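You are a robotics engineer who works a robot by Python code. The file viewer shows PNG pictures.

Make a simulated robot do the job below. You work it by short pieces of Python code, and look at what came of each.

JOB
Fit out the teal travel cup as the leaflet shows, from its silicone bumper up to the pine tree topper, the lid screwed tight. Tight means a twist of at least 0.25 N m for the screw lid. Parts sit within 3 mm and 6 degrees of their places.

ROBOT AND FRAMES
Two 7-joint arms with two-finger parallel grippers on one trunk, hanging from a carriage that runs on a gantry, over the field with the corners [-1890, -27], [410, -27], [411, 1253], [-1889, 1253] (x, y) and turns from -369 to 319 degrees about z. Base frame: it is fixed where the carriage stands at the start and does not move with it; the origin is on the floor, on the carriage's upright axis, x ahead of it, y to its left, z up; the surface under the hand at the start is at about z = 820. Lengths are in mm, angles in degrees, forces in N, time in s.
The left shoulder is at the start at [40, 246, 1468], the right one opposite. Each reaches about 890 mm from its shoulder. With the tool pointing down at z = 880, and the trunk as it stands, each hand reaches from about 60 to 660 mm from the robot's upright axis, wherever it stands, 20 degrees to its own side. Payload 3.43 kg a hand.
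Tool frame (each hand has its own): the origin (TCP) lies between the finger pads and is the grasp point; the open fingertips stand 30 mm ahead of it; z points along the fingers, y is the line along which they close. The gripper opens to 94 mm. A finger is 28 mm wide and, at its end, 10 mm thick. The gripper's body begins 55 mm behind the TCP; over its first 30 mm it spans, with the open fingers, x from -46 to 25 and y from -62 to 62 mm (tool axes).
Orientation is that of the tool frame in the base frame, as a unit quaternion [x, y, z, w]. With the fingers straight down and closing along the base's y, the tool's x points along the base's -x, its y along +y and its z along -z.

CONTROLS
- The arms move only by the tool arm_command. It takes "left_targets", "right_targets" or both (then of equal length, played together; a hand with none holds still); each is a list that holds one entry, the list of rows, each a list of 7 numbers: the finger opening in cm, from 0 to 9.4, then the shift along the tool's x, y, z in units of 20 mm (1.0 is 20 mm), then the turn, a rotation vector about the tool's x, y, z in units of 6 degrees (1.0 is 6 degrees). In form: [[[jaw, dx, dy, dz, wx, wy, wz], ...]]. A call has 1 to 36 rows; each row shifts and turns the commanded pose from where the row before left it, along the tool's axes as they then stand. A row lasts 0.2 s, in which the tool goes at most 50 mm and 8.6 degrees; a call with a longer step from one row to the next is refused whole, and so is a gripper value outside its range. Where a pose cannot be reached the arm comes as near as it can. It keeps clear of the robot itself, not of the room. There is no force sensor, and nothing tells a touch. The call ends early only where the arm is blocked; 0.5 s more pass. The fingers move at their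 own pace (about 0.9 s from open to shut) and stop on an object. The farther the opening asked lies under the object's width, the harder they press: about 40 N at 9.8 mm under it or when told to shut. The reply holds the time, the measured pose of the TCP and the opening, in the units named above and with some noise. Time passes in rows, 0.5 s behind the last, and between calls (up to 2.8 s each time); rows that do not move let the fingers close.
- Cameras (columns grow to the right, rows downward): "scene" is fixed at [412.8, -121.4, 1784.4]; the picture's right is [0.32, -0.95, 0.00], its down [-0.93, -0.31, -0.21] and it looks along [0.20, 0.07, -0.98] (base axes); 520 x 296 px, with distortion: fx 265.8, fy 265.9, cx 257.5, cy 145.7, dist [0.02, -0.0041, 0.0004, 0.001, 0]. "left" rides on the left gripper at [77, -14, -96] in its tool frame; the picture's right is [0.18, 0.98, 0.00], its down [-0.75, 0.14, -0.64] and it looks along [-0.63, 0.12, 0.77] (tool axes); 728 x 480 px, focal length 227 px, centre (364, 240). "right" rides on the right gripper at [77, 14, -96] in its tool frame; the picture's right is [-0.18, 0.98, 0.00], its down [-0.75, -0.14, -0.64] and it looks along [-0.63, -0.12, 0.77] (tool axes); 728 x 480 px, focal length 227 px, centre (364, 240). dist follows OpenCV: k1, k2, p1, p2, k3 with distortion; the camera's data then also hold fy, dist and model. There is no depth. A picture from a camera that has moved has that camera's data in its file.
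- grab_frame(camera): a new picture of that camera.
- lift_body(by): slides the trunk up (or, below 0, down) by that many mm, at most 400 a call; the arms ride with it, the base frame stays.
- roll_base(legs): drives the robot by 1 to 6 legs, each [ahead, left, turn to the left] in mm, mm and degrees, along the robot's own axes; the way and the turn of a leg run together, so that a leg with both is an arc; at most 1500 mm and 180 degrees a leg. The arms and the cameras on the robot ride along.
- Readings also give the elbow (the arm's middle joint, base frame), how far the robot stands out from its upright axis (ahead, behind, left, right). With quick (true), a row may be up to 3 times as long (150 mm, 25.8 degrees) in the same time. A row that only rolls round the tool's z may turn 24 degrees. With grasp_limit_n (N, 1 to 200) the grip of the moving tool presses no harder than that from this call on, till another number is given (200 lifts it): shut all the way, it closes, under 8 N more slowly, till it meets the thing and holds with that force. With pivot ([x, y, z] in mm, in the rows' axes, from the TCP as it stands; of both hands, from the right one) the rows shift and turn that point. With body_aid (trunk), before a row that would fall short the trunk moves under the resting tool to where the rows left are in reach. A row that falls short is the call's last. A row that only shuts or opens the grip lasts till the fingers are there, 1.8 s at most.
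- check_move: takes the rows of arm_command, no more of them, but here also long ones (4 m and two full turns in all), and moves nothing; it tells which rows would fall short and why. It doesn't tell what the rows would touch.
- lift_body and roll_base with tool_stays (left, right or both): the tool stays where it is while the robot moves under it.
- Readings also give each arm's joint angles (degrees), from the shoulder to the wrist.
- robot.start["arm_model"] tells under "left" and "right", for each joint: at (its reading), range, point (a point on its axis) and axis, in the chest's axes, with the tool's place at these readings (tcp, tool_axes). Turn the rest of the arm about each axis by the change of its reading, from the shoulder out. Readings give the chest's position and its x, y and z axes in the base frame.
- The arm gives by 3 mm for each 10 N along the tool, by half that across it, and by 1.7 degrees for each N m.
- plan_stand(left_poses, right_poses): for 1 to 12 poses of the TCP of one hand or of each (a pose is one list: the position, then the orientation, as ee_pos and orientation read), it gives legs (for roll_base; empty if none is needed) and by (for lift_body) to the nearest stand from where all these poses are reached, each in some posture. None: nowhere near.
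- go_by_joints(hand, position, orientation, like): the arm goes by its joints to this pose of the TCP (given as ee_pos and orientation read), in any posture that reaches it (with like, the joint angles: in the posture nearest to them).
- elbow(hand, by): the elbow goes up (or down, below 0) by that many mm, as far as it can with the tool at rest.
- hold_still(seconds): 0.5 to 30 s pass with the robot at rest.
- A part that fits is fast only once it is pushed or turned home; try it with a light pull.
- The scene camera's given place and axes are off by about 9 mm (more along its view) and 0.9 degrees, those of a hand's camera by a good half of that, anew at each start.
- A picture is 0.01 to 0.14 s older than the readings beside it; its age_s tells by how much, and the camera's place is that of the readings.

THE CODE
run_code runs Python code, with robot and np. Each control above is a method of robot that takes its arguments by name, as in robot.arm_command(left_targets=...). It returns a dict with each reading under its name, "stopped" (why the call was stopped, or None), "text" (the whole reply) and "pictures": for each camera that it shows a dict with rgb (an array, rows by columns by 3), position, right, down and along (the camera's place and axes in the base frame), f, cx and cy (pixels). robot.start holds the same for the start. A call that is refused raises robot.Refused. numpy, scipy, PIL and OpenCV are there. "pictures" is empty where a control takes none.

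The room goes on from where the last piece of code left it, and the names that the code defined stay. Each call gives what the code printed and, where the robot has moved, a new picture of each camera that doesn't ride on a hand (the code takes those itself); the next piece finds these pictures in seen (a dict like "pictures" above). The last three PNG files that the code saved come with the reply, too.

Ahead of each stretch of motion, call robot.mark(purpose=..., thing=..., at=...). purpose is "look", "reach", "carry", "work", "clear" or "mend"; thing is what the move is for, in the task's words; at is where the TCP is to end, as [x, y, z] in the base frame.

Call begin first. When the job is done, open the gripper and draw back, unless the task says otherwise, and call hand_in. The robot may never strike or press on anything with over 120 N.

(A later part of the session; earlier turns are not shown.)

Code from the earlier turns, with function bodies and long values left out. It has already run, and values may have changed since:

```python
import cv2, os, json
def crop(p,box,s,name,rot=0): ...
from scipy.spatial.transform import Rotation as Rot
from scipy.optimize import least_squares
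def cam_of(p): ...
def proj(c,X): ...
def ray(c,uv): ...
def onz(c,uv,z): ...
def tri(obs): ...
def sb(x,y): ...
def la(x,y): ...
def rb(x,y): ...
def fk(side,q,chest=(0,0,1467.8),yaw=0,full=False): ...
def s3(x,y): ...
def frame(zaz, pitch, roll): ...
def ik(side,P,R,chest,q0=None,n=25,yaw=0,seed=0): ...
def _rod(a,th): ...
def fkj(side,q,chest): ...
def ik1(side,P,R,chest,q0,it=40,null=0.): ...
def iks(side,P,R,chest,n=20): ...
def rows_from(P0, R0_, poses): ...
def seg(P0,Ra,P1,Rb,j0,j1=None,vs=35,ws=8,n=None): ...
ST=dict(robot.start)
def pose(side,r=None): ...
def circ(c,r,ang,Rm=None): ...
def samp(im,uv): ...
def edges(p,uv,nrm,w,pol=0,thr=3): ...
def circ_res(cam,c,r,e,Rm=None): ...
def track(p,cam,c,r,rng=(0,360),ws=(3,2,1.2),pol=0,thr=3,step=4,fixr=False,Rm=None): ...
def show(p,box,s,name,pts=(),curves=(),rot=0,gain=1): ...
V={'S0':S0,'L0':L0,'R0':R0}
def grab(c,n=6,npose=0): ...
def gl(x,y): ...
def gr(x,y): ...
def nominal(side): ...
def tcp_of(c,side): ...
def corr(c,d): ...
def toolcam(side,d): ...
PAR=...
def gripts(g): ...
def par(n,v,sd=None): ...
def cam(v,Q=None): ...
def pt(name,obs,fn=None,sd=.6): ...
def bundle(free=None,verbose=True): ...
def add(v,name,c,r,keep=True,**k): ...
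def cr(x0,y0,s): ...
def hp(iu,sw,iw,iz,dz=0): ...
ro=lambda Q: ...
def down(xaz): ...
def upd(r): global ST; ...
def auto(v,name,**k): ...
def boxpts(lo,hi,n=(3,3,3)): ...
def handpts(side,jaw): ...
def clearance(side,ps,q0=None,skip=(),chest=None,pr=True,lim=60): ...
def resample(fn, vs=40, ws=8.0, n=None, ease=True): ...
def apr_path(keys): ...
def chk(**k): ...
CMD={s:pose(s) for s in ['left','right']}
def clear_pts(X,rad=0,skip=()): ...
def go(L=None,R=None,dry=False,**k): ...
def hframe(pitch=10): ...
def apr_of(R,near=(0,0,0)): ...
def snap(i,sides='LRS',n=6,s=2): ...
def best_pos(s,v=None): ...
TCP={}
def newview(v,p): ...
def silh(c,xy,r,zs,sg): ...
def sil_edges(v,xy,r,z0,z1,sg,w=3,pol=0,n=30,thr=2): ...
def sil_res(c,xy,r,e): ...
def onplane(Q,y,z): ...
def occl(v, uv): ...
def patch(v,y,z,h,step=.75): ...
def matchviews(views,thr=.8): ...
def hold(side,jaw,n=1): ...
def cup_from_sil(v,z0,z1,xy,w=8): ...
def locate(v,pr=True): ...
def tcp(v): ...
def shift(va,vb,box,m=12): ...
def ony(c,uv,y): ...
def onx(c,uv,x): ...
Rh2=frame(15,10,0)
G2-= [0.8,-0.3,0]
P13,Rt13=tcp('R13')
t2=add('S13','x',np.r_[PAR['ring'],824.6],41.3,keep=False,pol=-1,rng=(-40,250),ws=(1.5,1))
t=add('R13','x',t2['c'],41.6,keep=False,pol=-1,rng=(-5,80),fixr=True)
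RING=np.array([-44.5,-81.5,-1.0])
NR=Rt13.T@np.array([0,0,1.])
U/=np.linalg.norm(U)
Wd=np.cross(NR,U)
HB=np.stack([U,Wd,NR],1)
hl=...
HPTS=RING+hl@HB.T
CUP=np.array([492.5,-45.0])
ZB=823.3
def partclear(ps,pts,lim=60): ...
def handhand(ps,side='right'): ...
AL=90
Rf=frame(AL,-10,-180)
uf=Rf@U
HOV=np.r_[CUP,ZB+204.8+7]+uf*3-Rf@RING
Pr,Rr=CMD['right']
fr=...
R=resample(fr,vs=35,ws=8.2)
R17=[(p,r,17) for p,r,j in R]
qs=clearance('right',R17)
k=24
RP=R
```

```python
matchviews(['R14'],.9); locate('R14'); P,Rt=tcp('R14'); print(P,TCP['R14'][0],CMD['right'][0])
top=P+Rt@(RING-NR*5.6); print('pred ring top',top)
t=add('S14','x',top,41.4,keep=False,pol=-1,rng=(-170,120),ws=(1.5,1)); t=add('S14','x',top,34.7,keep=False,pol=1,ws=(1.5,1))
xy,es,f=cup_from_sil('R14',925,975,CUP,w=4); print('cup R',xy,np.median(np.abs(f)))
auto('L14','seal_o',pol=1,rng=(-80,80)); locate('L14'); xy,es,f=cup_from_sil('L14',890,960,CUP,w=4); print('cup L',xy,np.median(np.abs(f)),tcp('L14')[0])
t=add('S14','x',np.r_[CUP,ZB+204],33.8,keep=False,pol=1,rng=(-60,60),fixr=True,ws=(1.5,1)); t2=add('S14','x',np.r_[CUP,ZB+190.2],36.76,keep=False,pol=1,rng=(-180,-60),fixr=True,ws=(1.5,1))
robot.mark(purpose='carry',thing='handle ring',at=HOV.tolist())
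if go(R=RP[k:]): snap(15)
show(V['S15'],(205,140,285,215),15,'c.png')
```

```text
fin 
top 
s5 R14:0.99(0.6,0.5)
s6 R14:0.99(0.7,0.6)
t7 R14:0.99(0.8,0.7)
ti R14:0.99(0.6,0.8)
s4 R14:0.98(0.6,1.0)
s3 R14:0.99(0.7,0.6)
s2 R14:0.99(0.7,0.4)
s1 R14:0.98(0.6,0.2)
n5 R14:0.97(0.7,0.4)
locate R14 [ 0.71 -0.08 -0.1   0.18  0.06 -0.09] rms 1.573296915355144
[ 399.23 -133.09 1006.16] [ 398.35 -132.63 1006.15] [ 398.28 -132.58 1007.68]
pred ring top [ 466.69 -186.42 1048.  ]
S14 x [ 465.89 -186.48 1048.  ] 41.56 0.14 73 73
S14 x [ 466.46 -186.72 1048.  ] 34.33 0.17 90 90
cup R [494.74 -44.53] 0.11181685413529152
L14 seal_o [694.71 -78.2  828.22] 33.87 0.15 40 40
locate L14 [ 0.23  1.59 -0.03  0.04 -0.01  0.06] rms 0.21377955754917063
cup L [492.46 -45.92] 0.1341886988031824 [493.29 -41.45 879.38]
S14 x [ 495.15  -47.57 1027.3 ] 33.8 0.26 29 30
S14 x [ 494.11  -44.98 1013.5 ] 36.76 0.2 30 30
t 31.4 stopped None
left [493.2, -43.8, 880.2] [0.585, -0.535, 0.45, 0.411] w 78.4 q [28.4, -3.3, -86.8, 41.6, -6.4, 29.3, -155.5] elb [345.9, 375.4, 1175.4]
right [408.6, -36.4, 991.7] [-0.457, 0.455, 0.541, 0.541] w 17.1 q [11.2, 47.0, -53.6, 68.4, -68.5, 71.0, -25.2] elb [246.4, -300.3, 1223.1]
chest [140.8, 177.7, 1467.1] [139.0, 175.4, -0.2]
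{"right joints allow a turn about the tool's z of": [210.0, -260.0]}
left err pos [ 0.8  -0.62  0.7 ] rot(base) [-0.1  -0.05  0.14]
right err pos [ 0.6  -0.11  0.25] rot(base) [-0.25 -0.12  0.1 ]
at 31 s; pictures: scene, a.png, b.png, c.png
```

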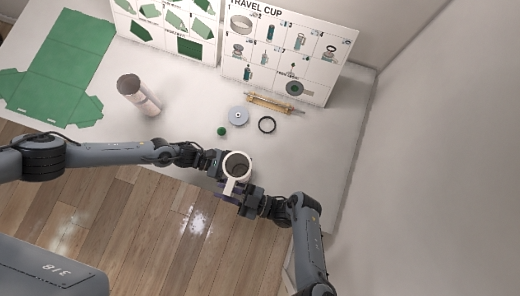

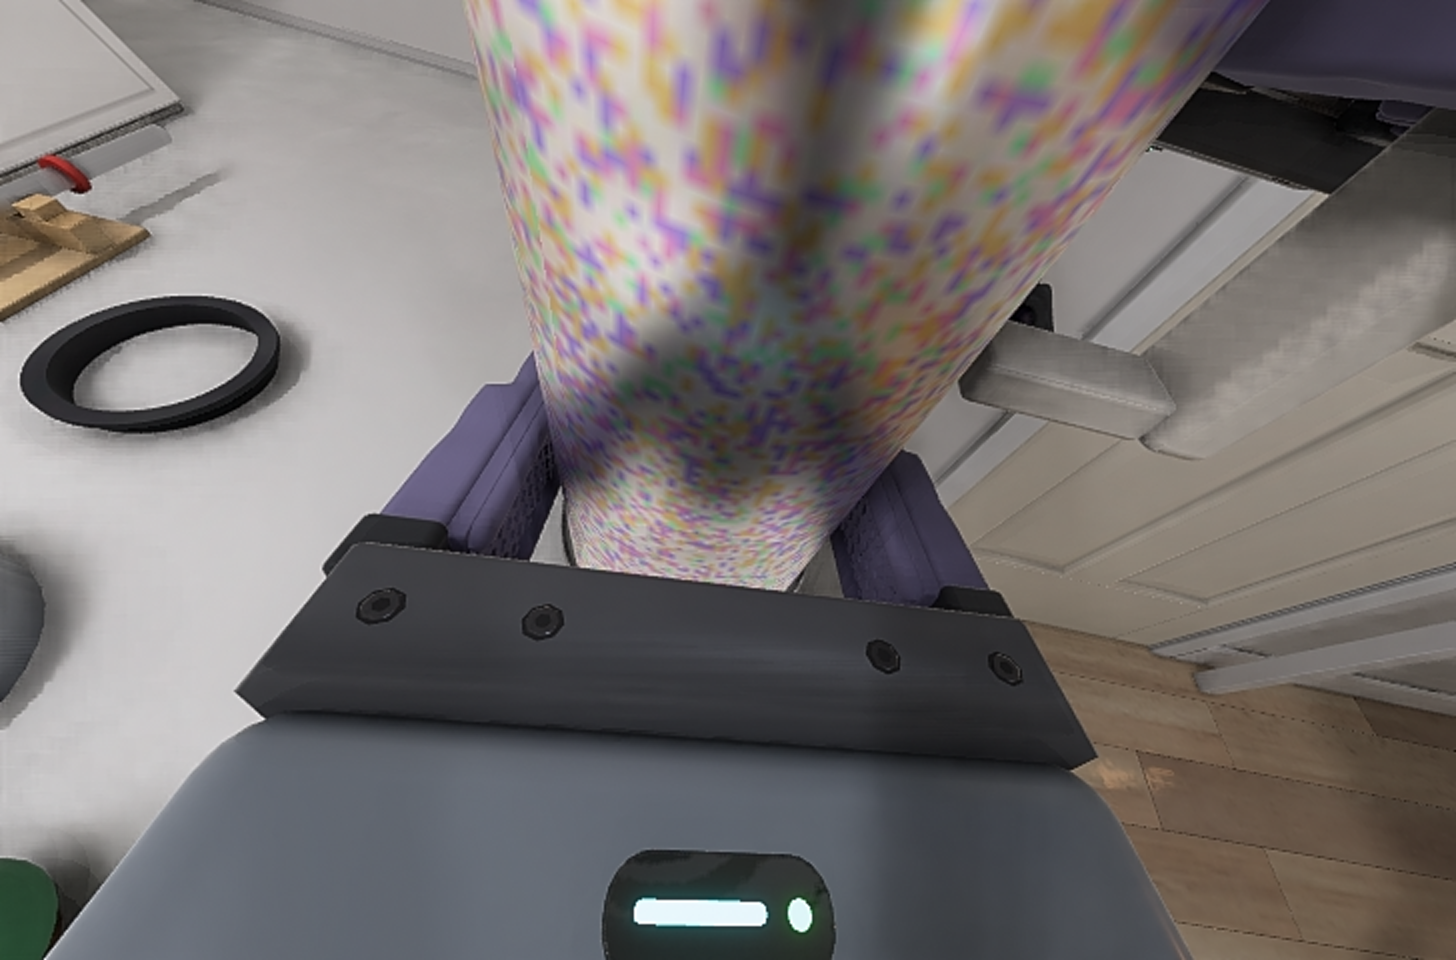

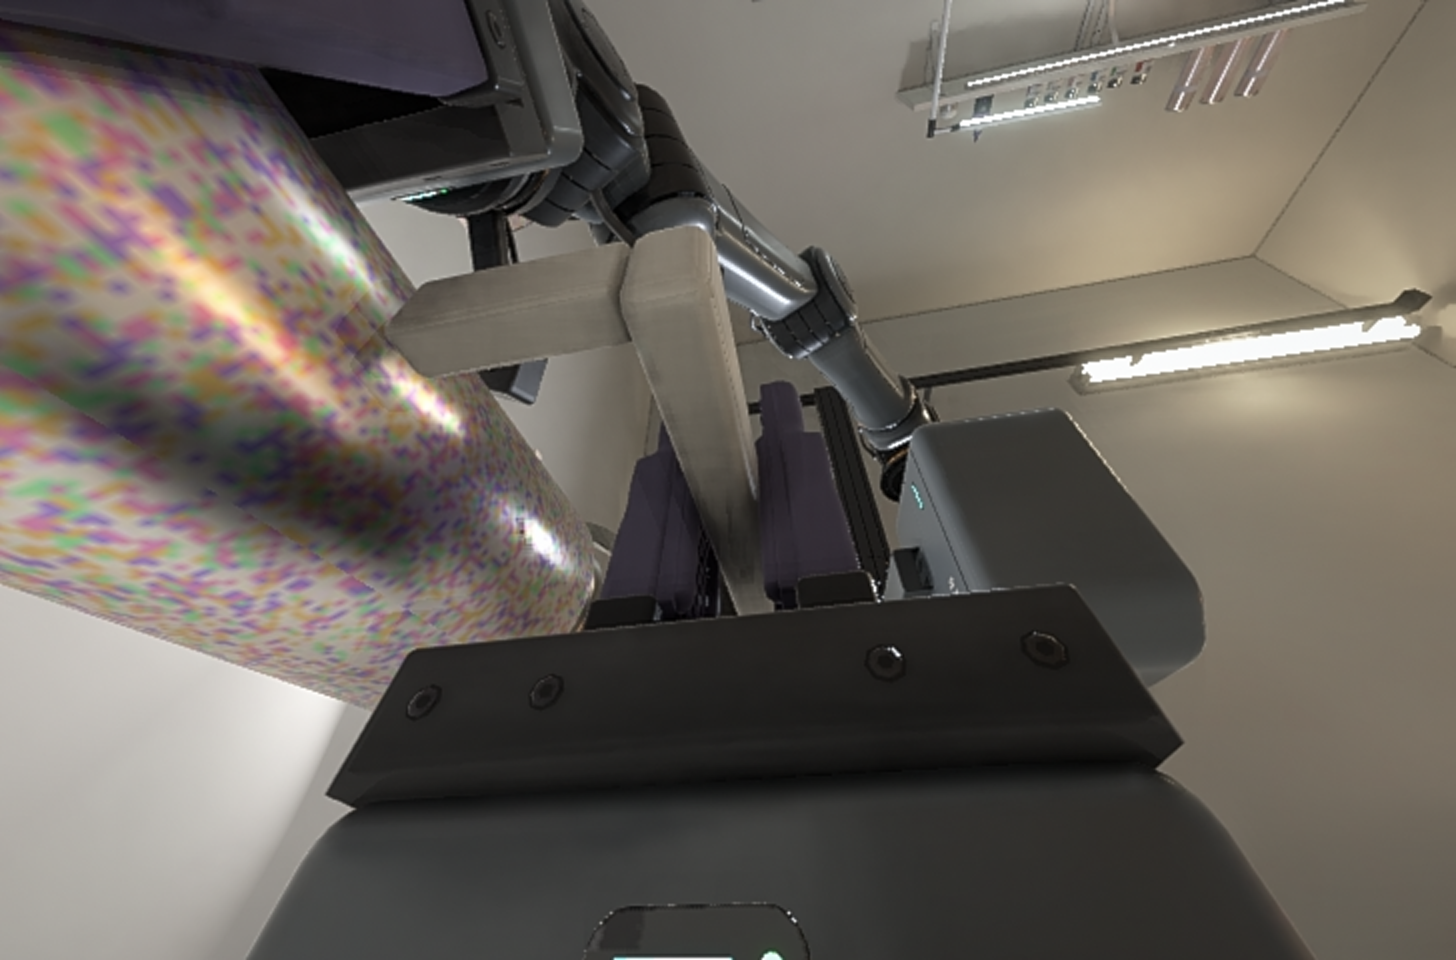

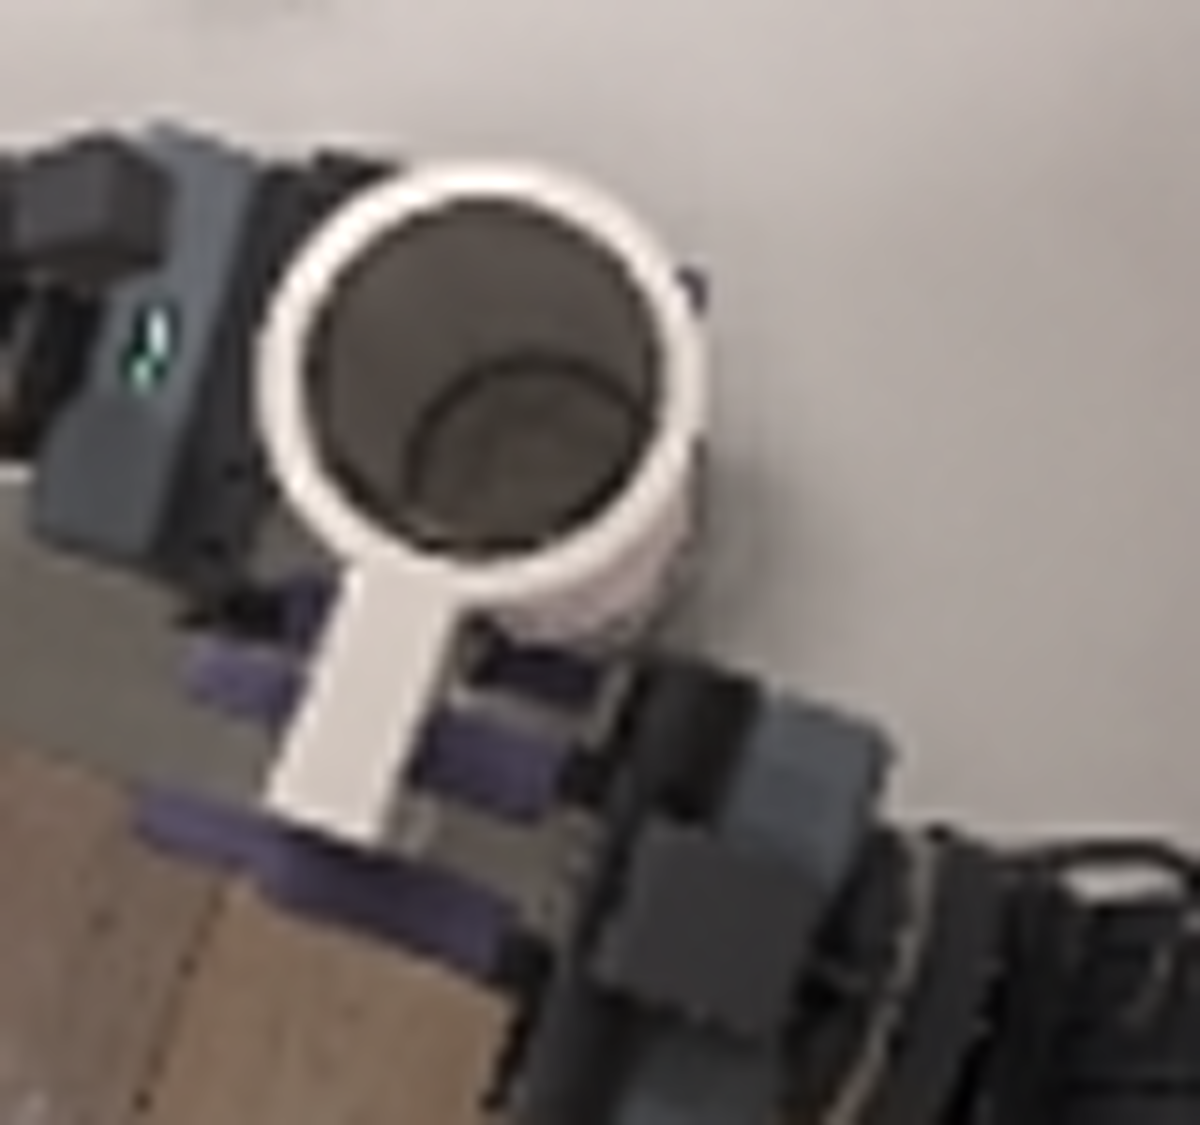

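```python
P,Rt=tcp('R15'); bot=P+Rt@RING; top=P+Rt@(RING-NR*5.6); print('pred ring bottom',bot,'normal',Rt@NR)
ti=add('S15','x',top,34.5,keep=False,pol=1,ws=(1.5,1)); to=add('S15','x',top,41.5,keep=False,pol=-1,rng=(-160,160),ws=(1.5,1))
xy=CUP.copy()
for w in (5,3,2):
    es=[sil_edges('R15',xy,37.36,905,985,sg,w=w,n=60) for sg in (1,-1)]+[sil_edges('R15',xy,37.36,985,1010,1,w=w,n=20)]
    s=least_squares(lambda x:np.concatenate([sil_res(cam('R15'),x,37.36,e) for e in es]),xy,loss='cauchy',f_scale=.15); xy=s.x
print('cup R15',xy)
for e in es: print(np.round(sil_res(cam('R15'),xy,37.36,e),1))
show(V['R15'],(0,20,400,380),3.5,'a.png',es)
```

```text
pred ring bottom [ 489.2   -44.51 1035.06] normal [ 0.  0. -1.]
S15 x [ 490.58  -45.18 1040.66] 34.3 0.13 90 90
S15 x [ 490.19  -44.94 1040.66] 41.59 0.15 80 80
cup R15 [493.14 -44.49]
[-0.  -0.1 -0.1  0.   0.  -0.   0.   0.  -0.1 -0.   0.1 -0.1  0.   0.  -0.   0.1 -0.  -0.1  0.  -0.1 -0.   0.  -0.  -0.   0.1  0.1  0.1  0.   0.  -0.  -0.1
 -0.  -0.  -0.  -0.  -0. ]
[ 0.2  0.  -0.   0.1  0.1  0.1  0.1  0.1  0.1  0.1  0.1  0.1  0.   0.   0.1 -0.   0.1 -0.   0.1 -0.  -0.3 -0.2 -0.3  0.4 -0.9  0.2  0.1  0.1  0.2  0.8 -0.1
 -0.  -0.  -0.2 -0.  -0.1 -0.  -0.1 -0.2 -0.  -0.1 -0.1 -0.2 -0.1 -0.1  0.1 -0.2 -0.1 -0.  -0.1]
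[-0.   0.   0.1  0.1  0.1 -0.1 -0.1  0.   0.1 -0.  -0.1 -0.   0.1  0.2  0.1 -0.5]
at 31 s; pictures: a.png
```

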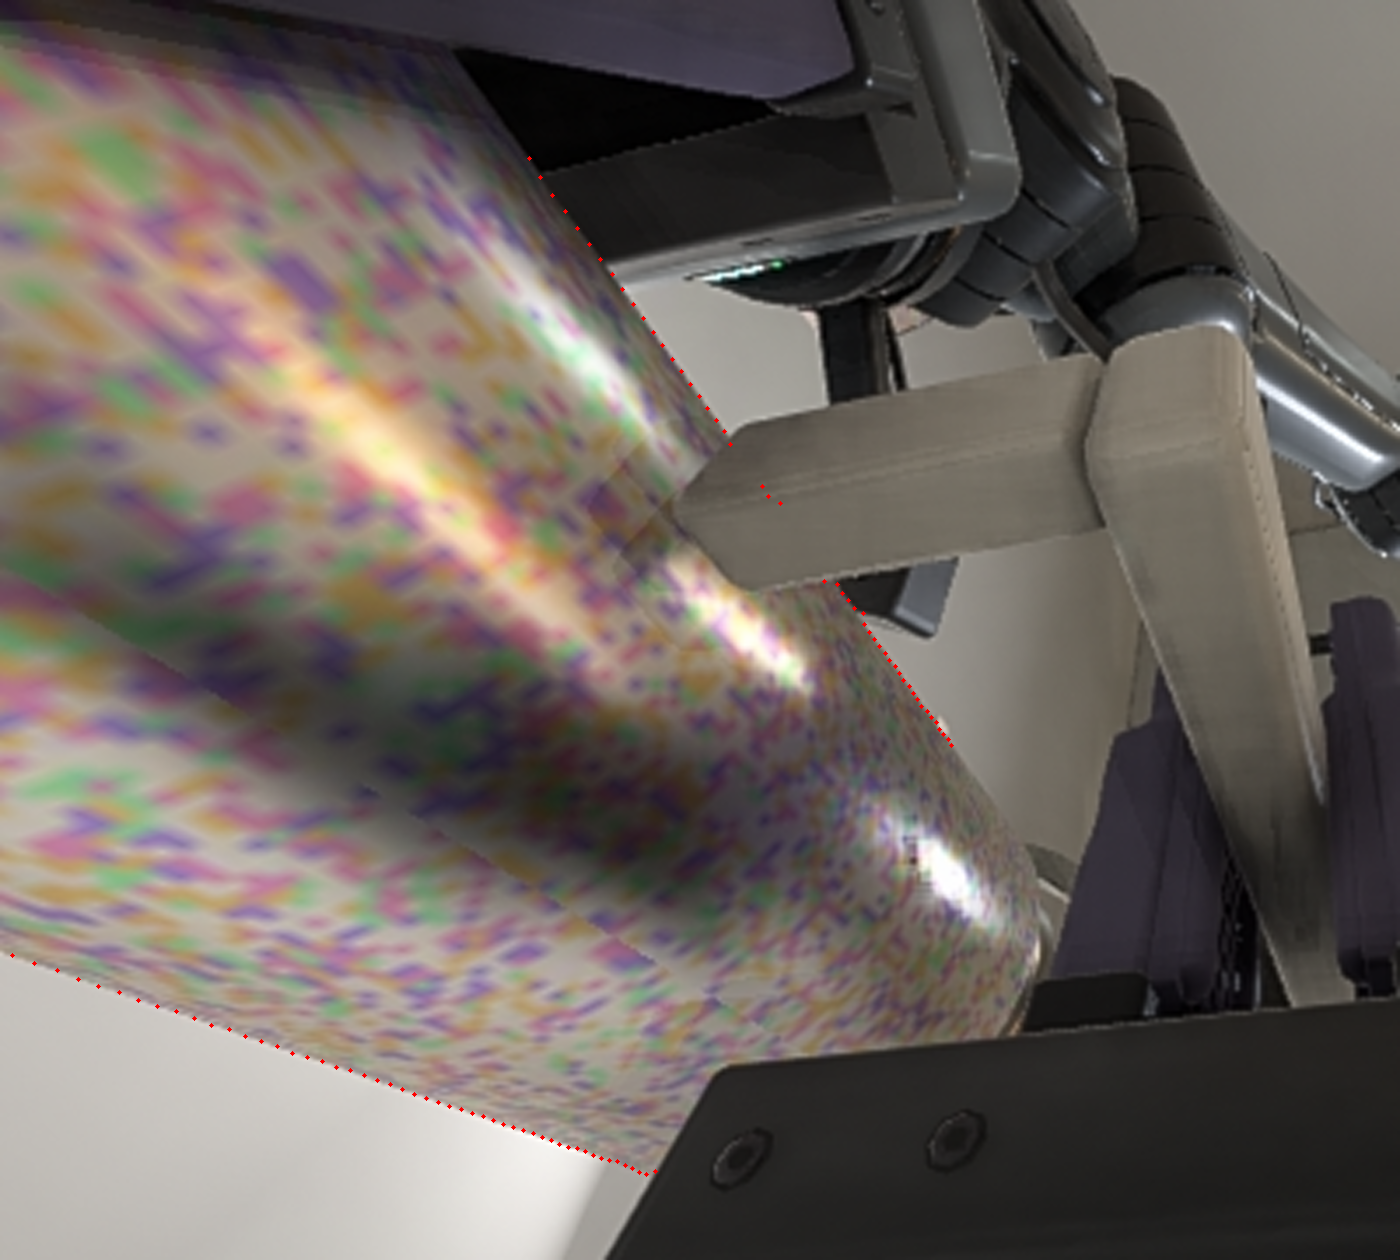

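```python
Pr,Rr=CMD['right']; P1=Pr+[3.8,0,-2]
R=[(P1,Rr,0),(P1-[0,0,2],Rr,0)]+seg(P1-[0,0,2],Rr,P1-[0,0,9.5],Rr,0,n=3)
robot.mark(purpose='carry',thing='handle ring',at=R[-1][0].tolist())
if go(R=R): snap(16,'RS')
P,Rt=tcp('R16'); bot=P+Rt@RING; top=P+Rt@(RING-NR*5.6); print('pred ring bottom',bot,'normal',Rt@NR)
ti=add('S16','x',top,34.5,keep=False,pol=1,ws=(1.5,1))
print(shift('R15','R16',(270,125,360,175)))
show(V['S16'],(205,140,285,215),12,'b.png'); show(V['R16'],(150,100,400,340),5,'a.png',gain=1.5)
```

```text
t 32.7 stopped None
left [493.2, -43.8, 880.2] [0.586, -0.535, 0.45, 0.41] w 78.4 q [28.4, -3.3, -86.8, 41.6, -6.5, 29.3, -155.5] elb [345.9, 375.4, 1175.4]
right [412.1, -34.5, 979.3] [-0.456, 0.454, 0.541, 0.542] w 17.1 q [15.1, 45.6, -59.7, 64.1, -67.5, 74.2, -26.6] elb [263.0, -290.3, 1225.3]
chest [140.9, 177.7, 1467.1] [139.0, 175.4, -0.2]
{"right joints allow a turn about the tool's z of": [210.0, -260.0]}
left err pos [ 0.8  -0.62  0.7 ] rot(base) [ 0.01 -0.06  0.25]
right err pos [ 0.3   1.79 -0.65] rot(base) [-0.08 -0.18  0.04]
pred ring bottom [ 493.19  -43.83 1022.99] normal [ 0.  0. -1.]
S16 x [ 494.2   -44.67 1028.59] 34.22 0.14 90 90
[-0.19  0.1   0.95]
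at 33 s; pictures: scene, b.png, a.png
```

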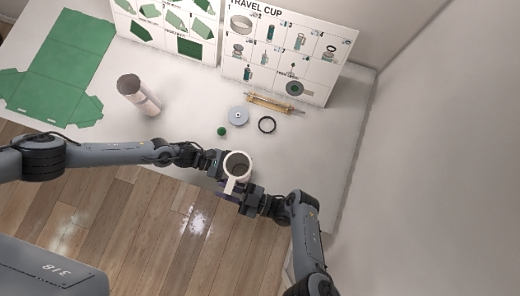

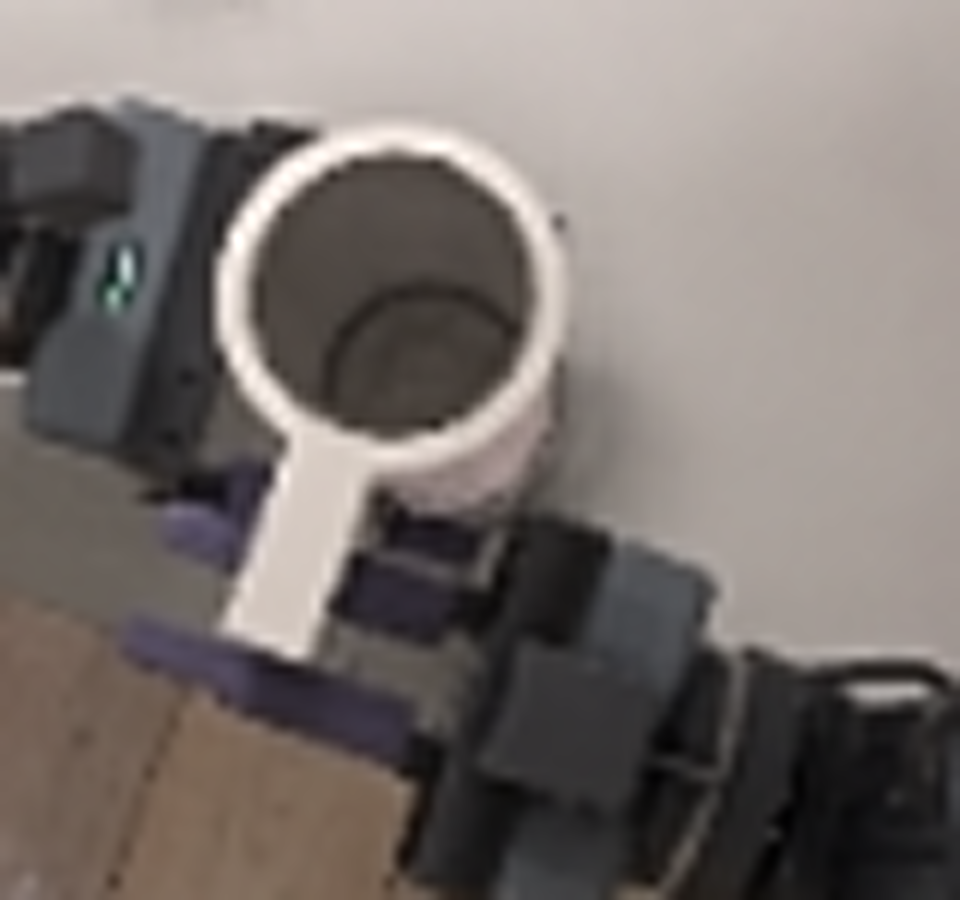

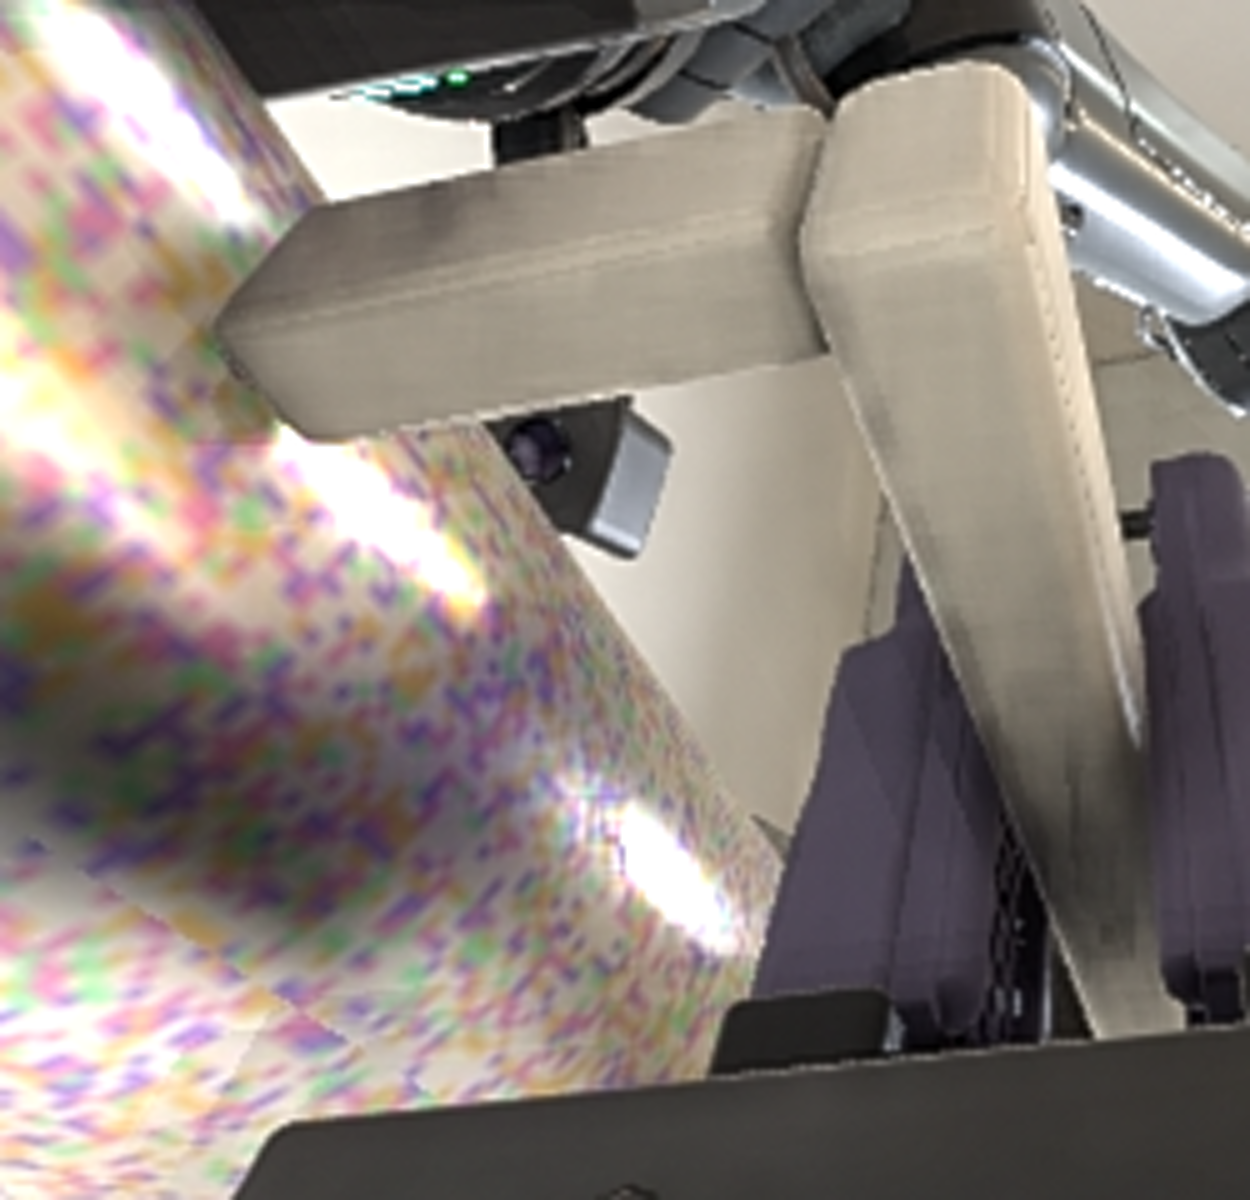

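```python
Pr,Rr=CMD['right']
R=seg(Pr,Rr,Pr-[0,0.3,13],Rr,0,n=4)
robot.mark(purpose='work',thing='handle ring onto the cup neck',at=R[-1][0].tolist())
if go(R=R): snap(17,'RS')
def ringrep(i):
    P,Rt=tcp(f'R{i}'); bot=P+Rt@RING; top=P+Rt@(RING-NR*5.6); print('TCP',P,'pred ring bottom',bot,'tilt',np.degrees(Rt@NR)[:2])
    print('handle in hand',shift('R16',f'R{i}',(270,125,360,175)),'cup pattern',shift('R16',f'R{i}',(40,200,140,290),m=40))
    add(f'S{i}','x',top,34.5,keep=False,pol=1,ws=(1.5,1))
    show(V[f'S{i}'],(205,140,285,215),12,'b.png'); show(V[f'R{i}'],(150,100,400,340),5,'a.png',gain=1.5)
ringrep(17)
```

```text
t 33.8 stopped None
left [493.2, -43.8, 880.1] [0.584, -0.536, 0.45, 0.411] w 78.4 q [28.4, -3.3, -86.9, 41.4, -6.4, 29.4, -155.6] elb [342.8, 373.7, 1169.3]
right [411.0, -36.4, 970.1] [-0.459, 0.453, 0.538, 0.544] w 17.1 q [17.7, 44.5, -64.7, 61.1, -65.8, 76.8, -27.8] elb [271.2, -287.3, 1222.6]
chest [140.7, 177.5, 1467.4] [138.9, 175.4, -0.2]
{"right joints allow a turn about the tool's z of": [210.0, -260.0]}
left err pos [ 0.8  -0.62  0.6 ] rot(base) [-0.1  -0.14  0.01]
right err pos [-0.8   0.19  3.15] rot(base) [-0.25 -0.68 -0.06]
TCP [411.71 -36.57 969.43] pred ring bottom [ 492.7   -45.16 1014.04] tilt [0.59 0.08]
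handle in hand [0.05 2.58 0.87] cup pattern [37.48 17.78  0.95]
S17 x [ 493.84  -44.75 1019.63] 34.79 0.23 85 90
at 34 s; pictures: scene, b.png, a.png
```

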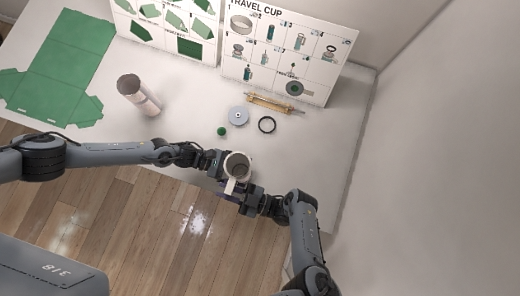

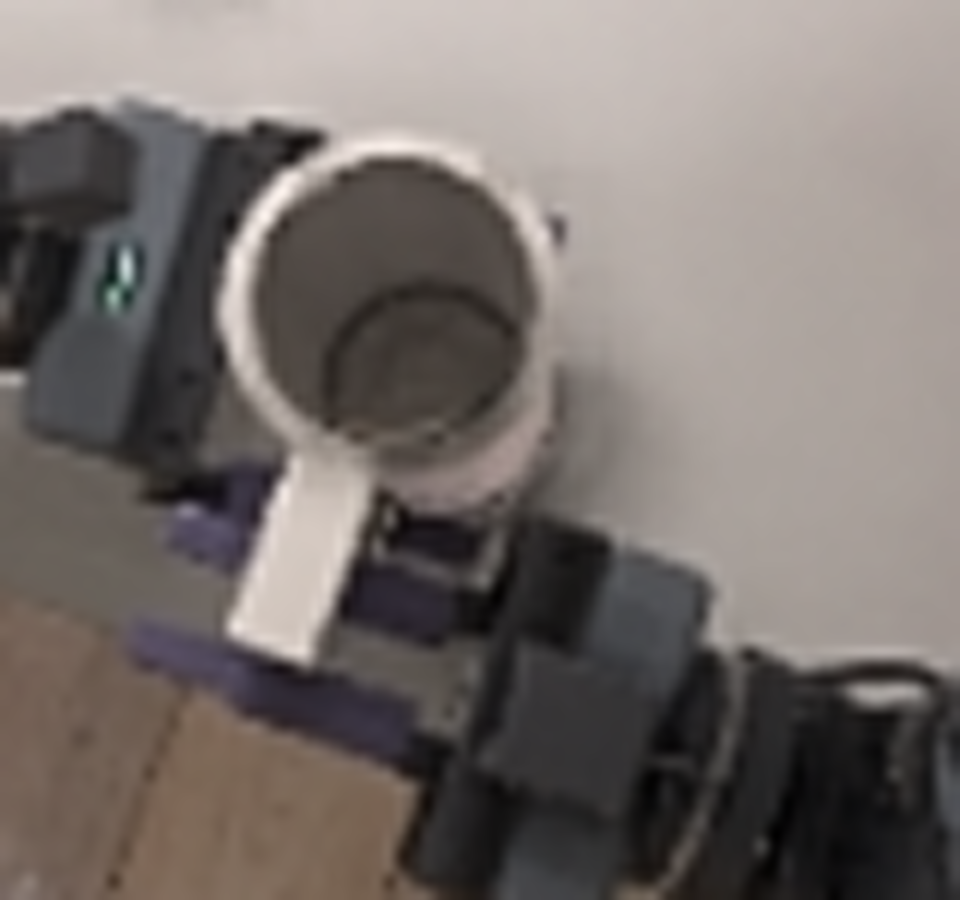

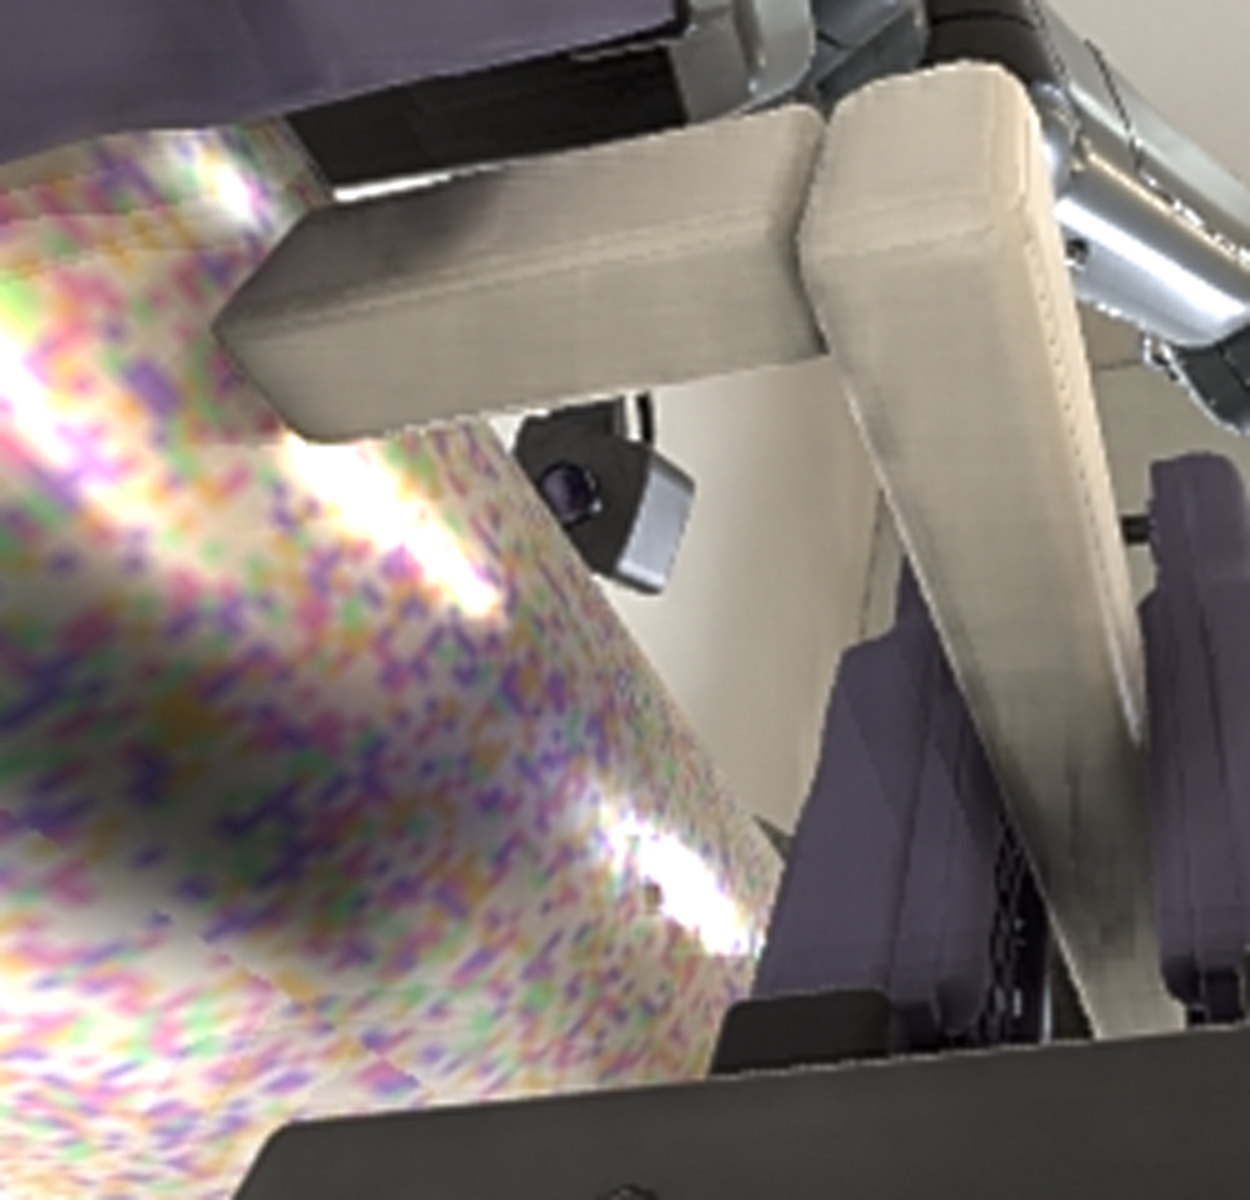

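```python
Pr,Rr=CMD['right']
robot.mark(purpose='work',thing='handle ring: press home and light pull',at=(Pr-[0,0,2]).tolist())
go(R=[(Pr-[0,0,2],Rr,0)]); snap(18,'R')
print('pattern',shift('R17','R18',(40,200,140,290),m=25),TCP['R18'][0])
go(R=seg(Pr-[0,0,2],Rr,Pr+[0,0,4.5],Rr,0,n=2)); snap(19,'RS')
print('pattern',shift('R17','R19',(40,200,140,290),m=25),TCP['R19'][0],CMD['right'][0])
ringrep(19)
```

```text
t 34.3 stopped None
left [493.3, -43.9, 880.0] [0.584, -0.536, 0.451, 0.41] w 78.4 q [28.4, -3.3, -86.9, 41.4, -6.3, 29.4, -155.7] elb [344.0, 371.9, 1174.6]
right [411.0, -36.3, 969.8] [-0.459, 0.453, 0.538, 0.544] w 17.2 q [17.7, 44.4, -64.7, 61.0, -65.8, 76.8, -27.8] elb [271.2, -287.3, 1222.6]
chest [140.6, 177.3, 1467.5] [138.9, 175.4, -0.2]
{"right joints allow a turn about the tool's z of": [220.0, -270.0]}
left err pos [ 0.9  -0.72  0.5 ] rot(base) [-0.09 -0.27  0.11]
right err pos [-0.8   0.29  4.85] rot(base) [-0.25 -0.68 -0.06]
pattern [0.73 0.56 1.  ] [411.67 -36.48 969.15]
t 34.9 stopped None
left [493.7, -43.9, 880.2] [0.584, -0.536, 0.45, 0.412] w 78.4 q [28.4, -3.2, -86.8, 41.7, -6.5, 29.2, -155.5] elb [340.9, 372.4, 1171.4]
right [412.7, -35.8, 971.1] [-0.456, 0.455, 0.54, 0.542] w 17.1 q [17.3, 44.7, -63.9, 61.5, -66.2, 76.4, -27.2] elb [269.8, -287.1, 1223.7]
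chest [141.7, 177.2, 1467.8] [139.1, 175.4, -0.2]
{"right joints allow a turn about the tool's z of": [210.0, -260.0]}
left err pos [ 1.3  -0.72  0.7 ] rot(base) [-0.16 -0.08 -0.04]
right err pos [ 0.9   0.79 -0.35] rot(base) [-0.19 -0.17 -0.07]
pattern [-1.46  0.09  1.  ] [412.76 -36.48 970.91] [411.8  -36.59 971.45]
TCP [412.76 -36.48 970.91] pred ring bottom [ 494.15  -44.9  1014.82] tilt [0.1  0.04]
handle in hand [-0.8   2.88  0.86] cup pattern [36.25 17.89  0.95]
S19 x [ 494.28  -44.97 1020.42] 34.91 0.18 89 90
at 35 s; pictures: scene, b.png, a.png
```

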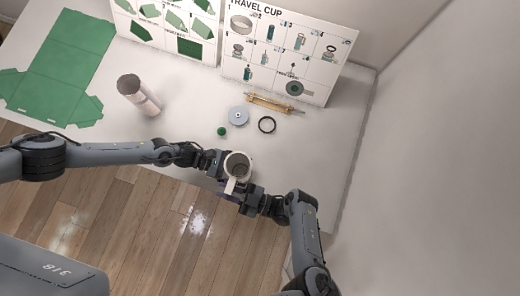

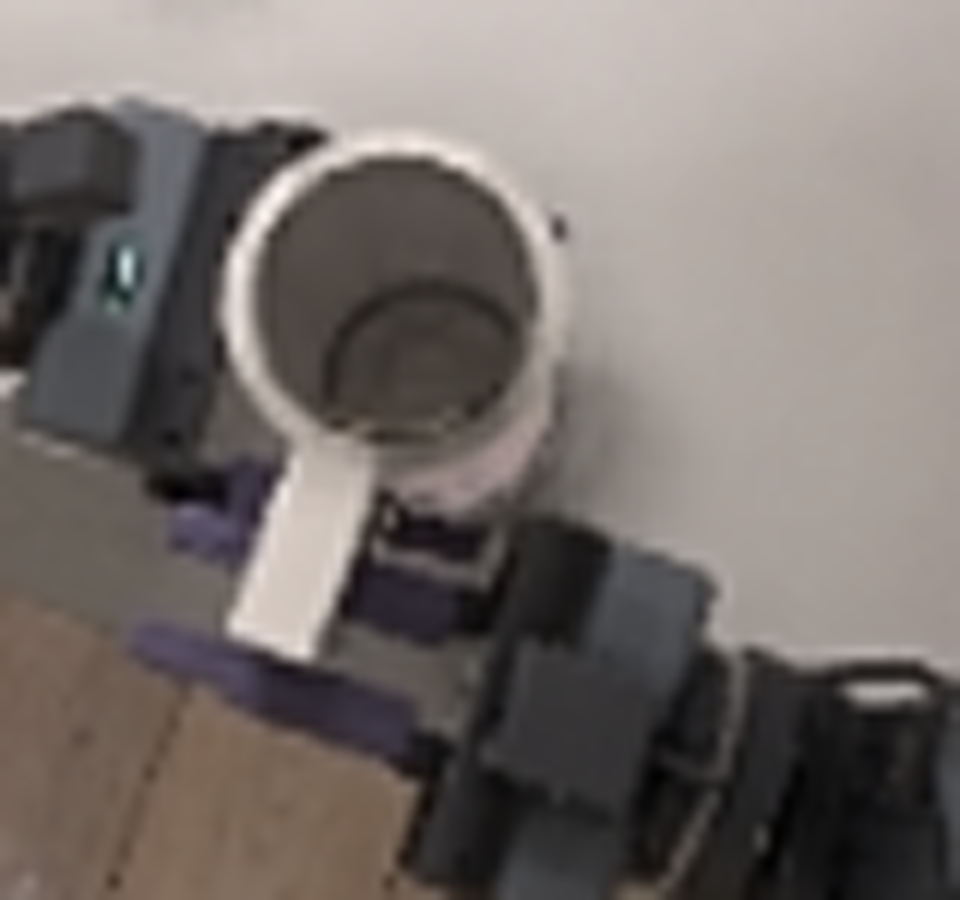

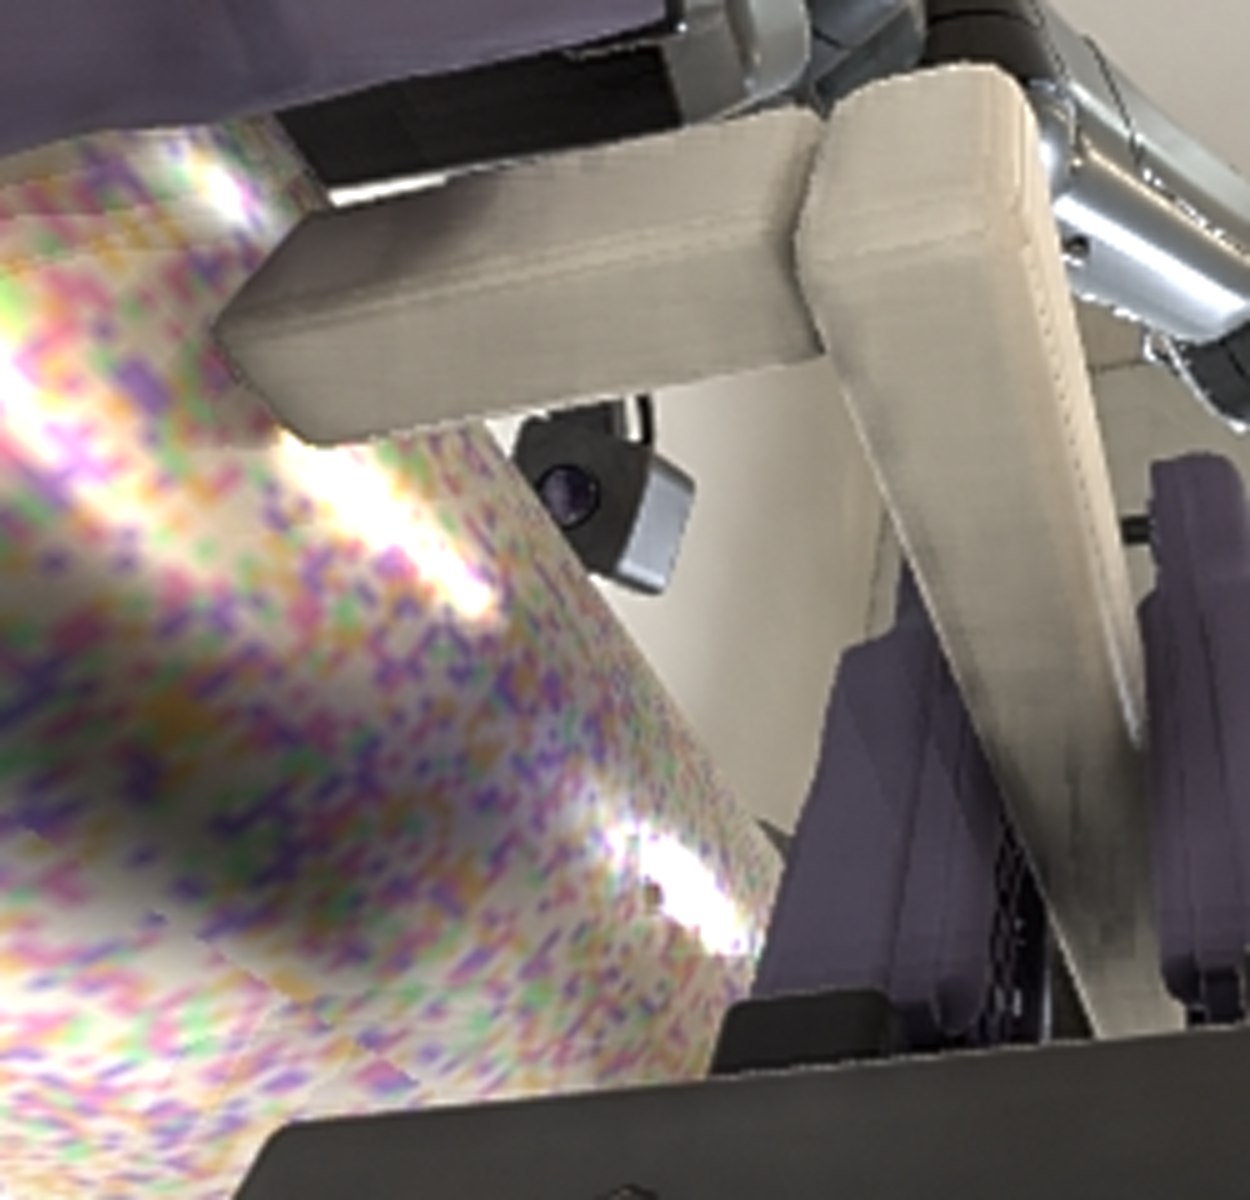

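```python
Pr,Rr=CMD['right']
go(R=[(Pr+[0,0,2],Rr,0)]); snap(20,'R')
print('pattern',shift('R19','R20',(40,200,140,290),m=25),TCP['R20'][0],CMD['right'][0]); os.remove('a.png')
```

```text
t 35.5 stopped None
left [493.6, -43.9, 880.3] [0.585, -0.536, 0.45, 0.411] w 78.4 q [28.4, -3.3, -86.8, 41.6, -6.4, 29.3, -155.5] elb [340.9, 372.4, 1171.4]
right [411.3, -35.9, 973.4] [-0.457, 0.454, 0.541, 0.541] w 17.1 q [16.7, 45.0, -62.8, 62.3, -66.6, 75.8, -27.1] elb [268.0, -289.9, 1222.9]
chest [141.6, 177.2, 1468.1] [139.0, 175.4, -0.2]
{"right joints allow a turn about the tool's z of": [210.0, -260.0]}
left err pos [ 1.2  -0.72  0.8 ] rot(base) [-0.05 -0.09  0.07]
right err pos [-0.5   0.69 -0.05] rot(base) [-0.19 -0.19  0.16]
pattern [-13.46  -7.56   0.98] [412.34 -36.35 973.62] [411.8  -36.59 973.45]
at 36 s; pictures: scene
```

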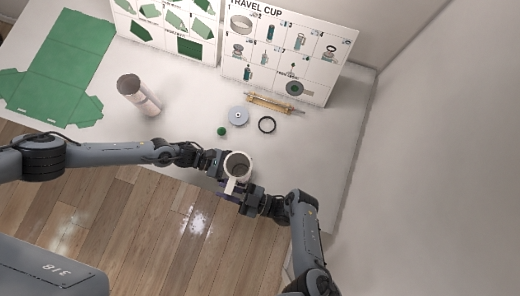

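```python
def cyl_hit(c,uv,xy,r):
    d=ray(c,uv); o=c['t'][:2]-xy; a=(d[:,:2]**2).sum(1); b=(d[:,:2]*o).sum(1); cc=o@o-r*r
    s=(-b-np.sqrt(np.maximum(b*b-a*cc,0)))/a; return c['t']+d*s[:,None]
def chroma(im):
    g=im.mean(2,keepdims=True)+5; return ((im-g)/g).astype(np.float32)
ref='R17'; c0=cam(ref); xy0=np.array([492.7,-45.0])
Ug,Vg=np.meshgrid(np.arange(20,290,3.),np.arange(150,320,3.)); uv=np.stack([Ug.ravel(),Vg.ravel()],1)
X=cyl_hit(c0,uv,xy0,37.36); nrm=np.c_[(X[:,:2]-xy0)/37.36,np.zeros(len(X))]; ok=(np.abs(np.linalg.norm(X[:,:2]-xy0,axis=1)-37.36)<.01)&((-ray(c0,uv)*nrm).sum(1)>.25)&(X[:,2]>905)&(X[:,2]<985)&~((uv[:,0]>180)&(uv[:,1]<200))
X=X[ok]; uv=uv[ok]; print(len(X))
def relpose(v,dz0):
    x=np.array([0,0,dz0,0,0,0.]); P0,Rt0=tcp(ref); ctr=P0+Rt0@RING
    for sg in (3,1.5,.7):
        I0=cv2.GaussianBlur(chroma(V[ref]['f32']),(0,0),sg); I1=cv2.GaussianBlur(chroma(V[v]['f32']),(0,0),sg); T0=samp(I0,uv)
        def f(x):
            dR=Rot.from_rotvec(np.radians(x[3:])).as_matrix(); c=dict(c0); c['R']=dR@c0['R']; c['t']=ctr+x[:3]+dR@(c0['t']-ctr)
            return (samp(I1,proj(c,X))-T0).ravel()
        s=least_squares(f,x,loss='cauchy',f_scale=.03,diff_step=None,x_scale=1.); x=s.x
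    return x,np.median(np.abs(s.fun))
for v,dz in [('R16',9),('R18',0),('R19',.5),('R20',3)]: print(v,*relpose(v,dz),'stub',shift('R17',v,(200,150,320,168),m=4))
```

```text
2874
R16 [ 0.12  0.12  9.03  0.09  0.36 -0.02] 0.010059873 stub [ 0.15 -0.55  0.96]
R18 [ 0.13 -0.04 -0.24  0.01  0.11 -0.06] 0.002217412 stub [-0.38  0.61  0.99]
R19 [ 0.2  -0.01 -0.13 -0.02  0.4   0.01] 0.0022657067 stub [-0.58  0.5   0.98]
R20 [-0.01 -0.27  2.85 -0.03  0.48  0.04] 0.0033706876 stub [-0.58  0.18  0.98]
at 36 s; pictures: none, as the robot has not moved
```

```python
Pr,Rr=CMD['right']; Z=lambda z:np.r_[Pr[:2],z]
R=seg(Pr,Rr,Z(986.5),Rr,0,n=2)+[(Z(986.5),Rr,0)]+seg(Z(986.5),Rr,Z(971),Rr,0,n=4)+seg(Z(971),Rr,Z(962),Rr,0,n=3)
robot.mark(purpose='work',thing='handle ring: lift clear and press home again',at=Z(962).tolist())
if go(R=R): snap(21,'R')
print(relpose('R21',0),'stub',shift('R17','R21',(200,150,320,168),m=6),TCP['R21'][0])
show(V['R21'],(150,100,400,340),4,'a.png',gain=1.5)
```

```text
t 37.8 stopped None
left [493.4, -43.9, 880.0] [0.583, -0.538, 0.45, 0.409] w 78.4 q [28.4, -3.3, -87.0, 41.3, -6.3, 29.5, -155.8] elb [343.4, 370.5, 1173.8]
right [411.4, -35.3, 969.8] [-0.459, 0.452, 0.538, 0.543] w 17.2 q [18.0, 44.4, -65.4, 60.8, -65.5, 77.2, -27.7] elb [271.3, -281.9, 1223.9]
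chest [140.3, 175.5, 1467.5] [138.8, 175.4, -0.2]
{"right joints allow a turn about the tool's z of": [220.0, -270.0]}
left err pos [ 1.   -0.72  0.5 ] rot(base) [ 0.09 -0.41 -0.08]
right err pos [-0.4   1.29  7.8 ] rot(base) [-0.24 -0.7   0.05]
(array([ 0.41, -0.55, -0.51, -0.01,  0.3 ,  0.03]), np.float32(0.0020888485)) stub [-0.7   0.91  0.99] [411.7  -37.14 968.44]
at 38 s; pictures: scene, a.png
```

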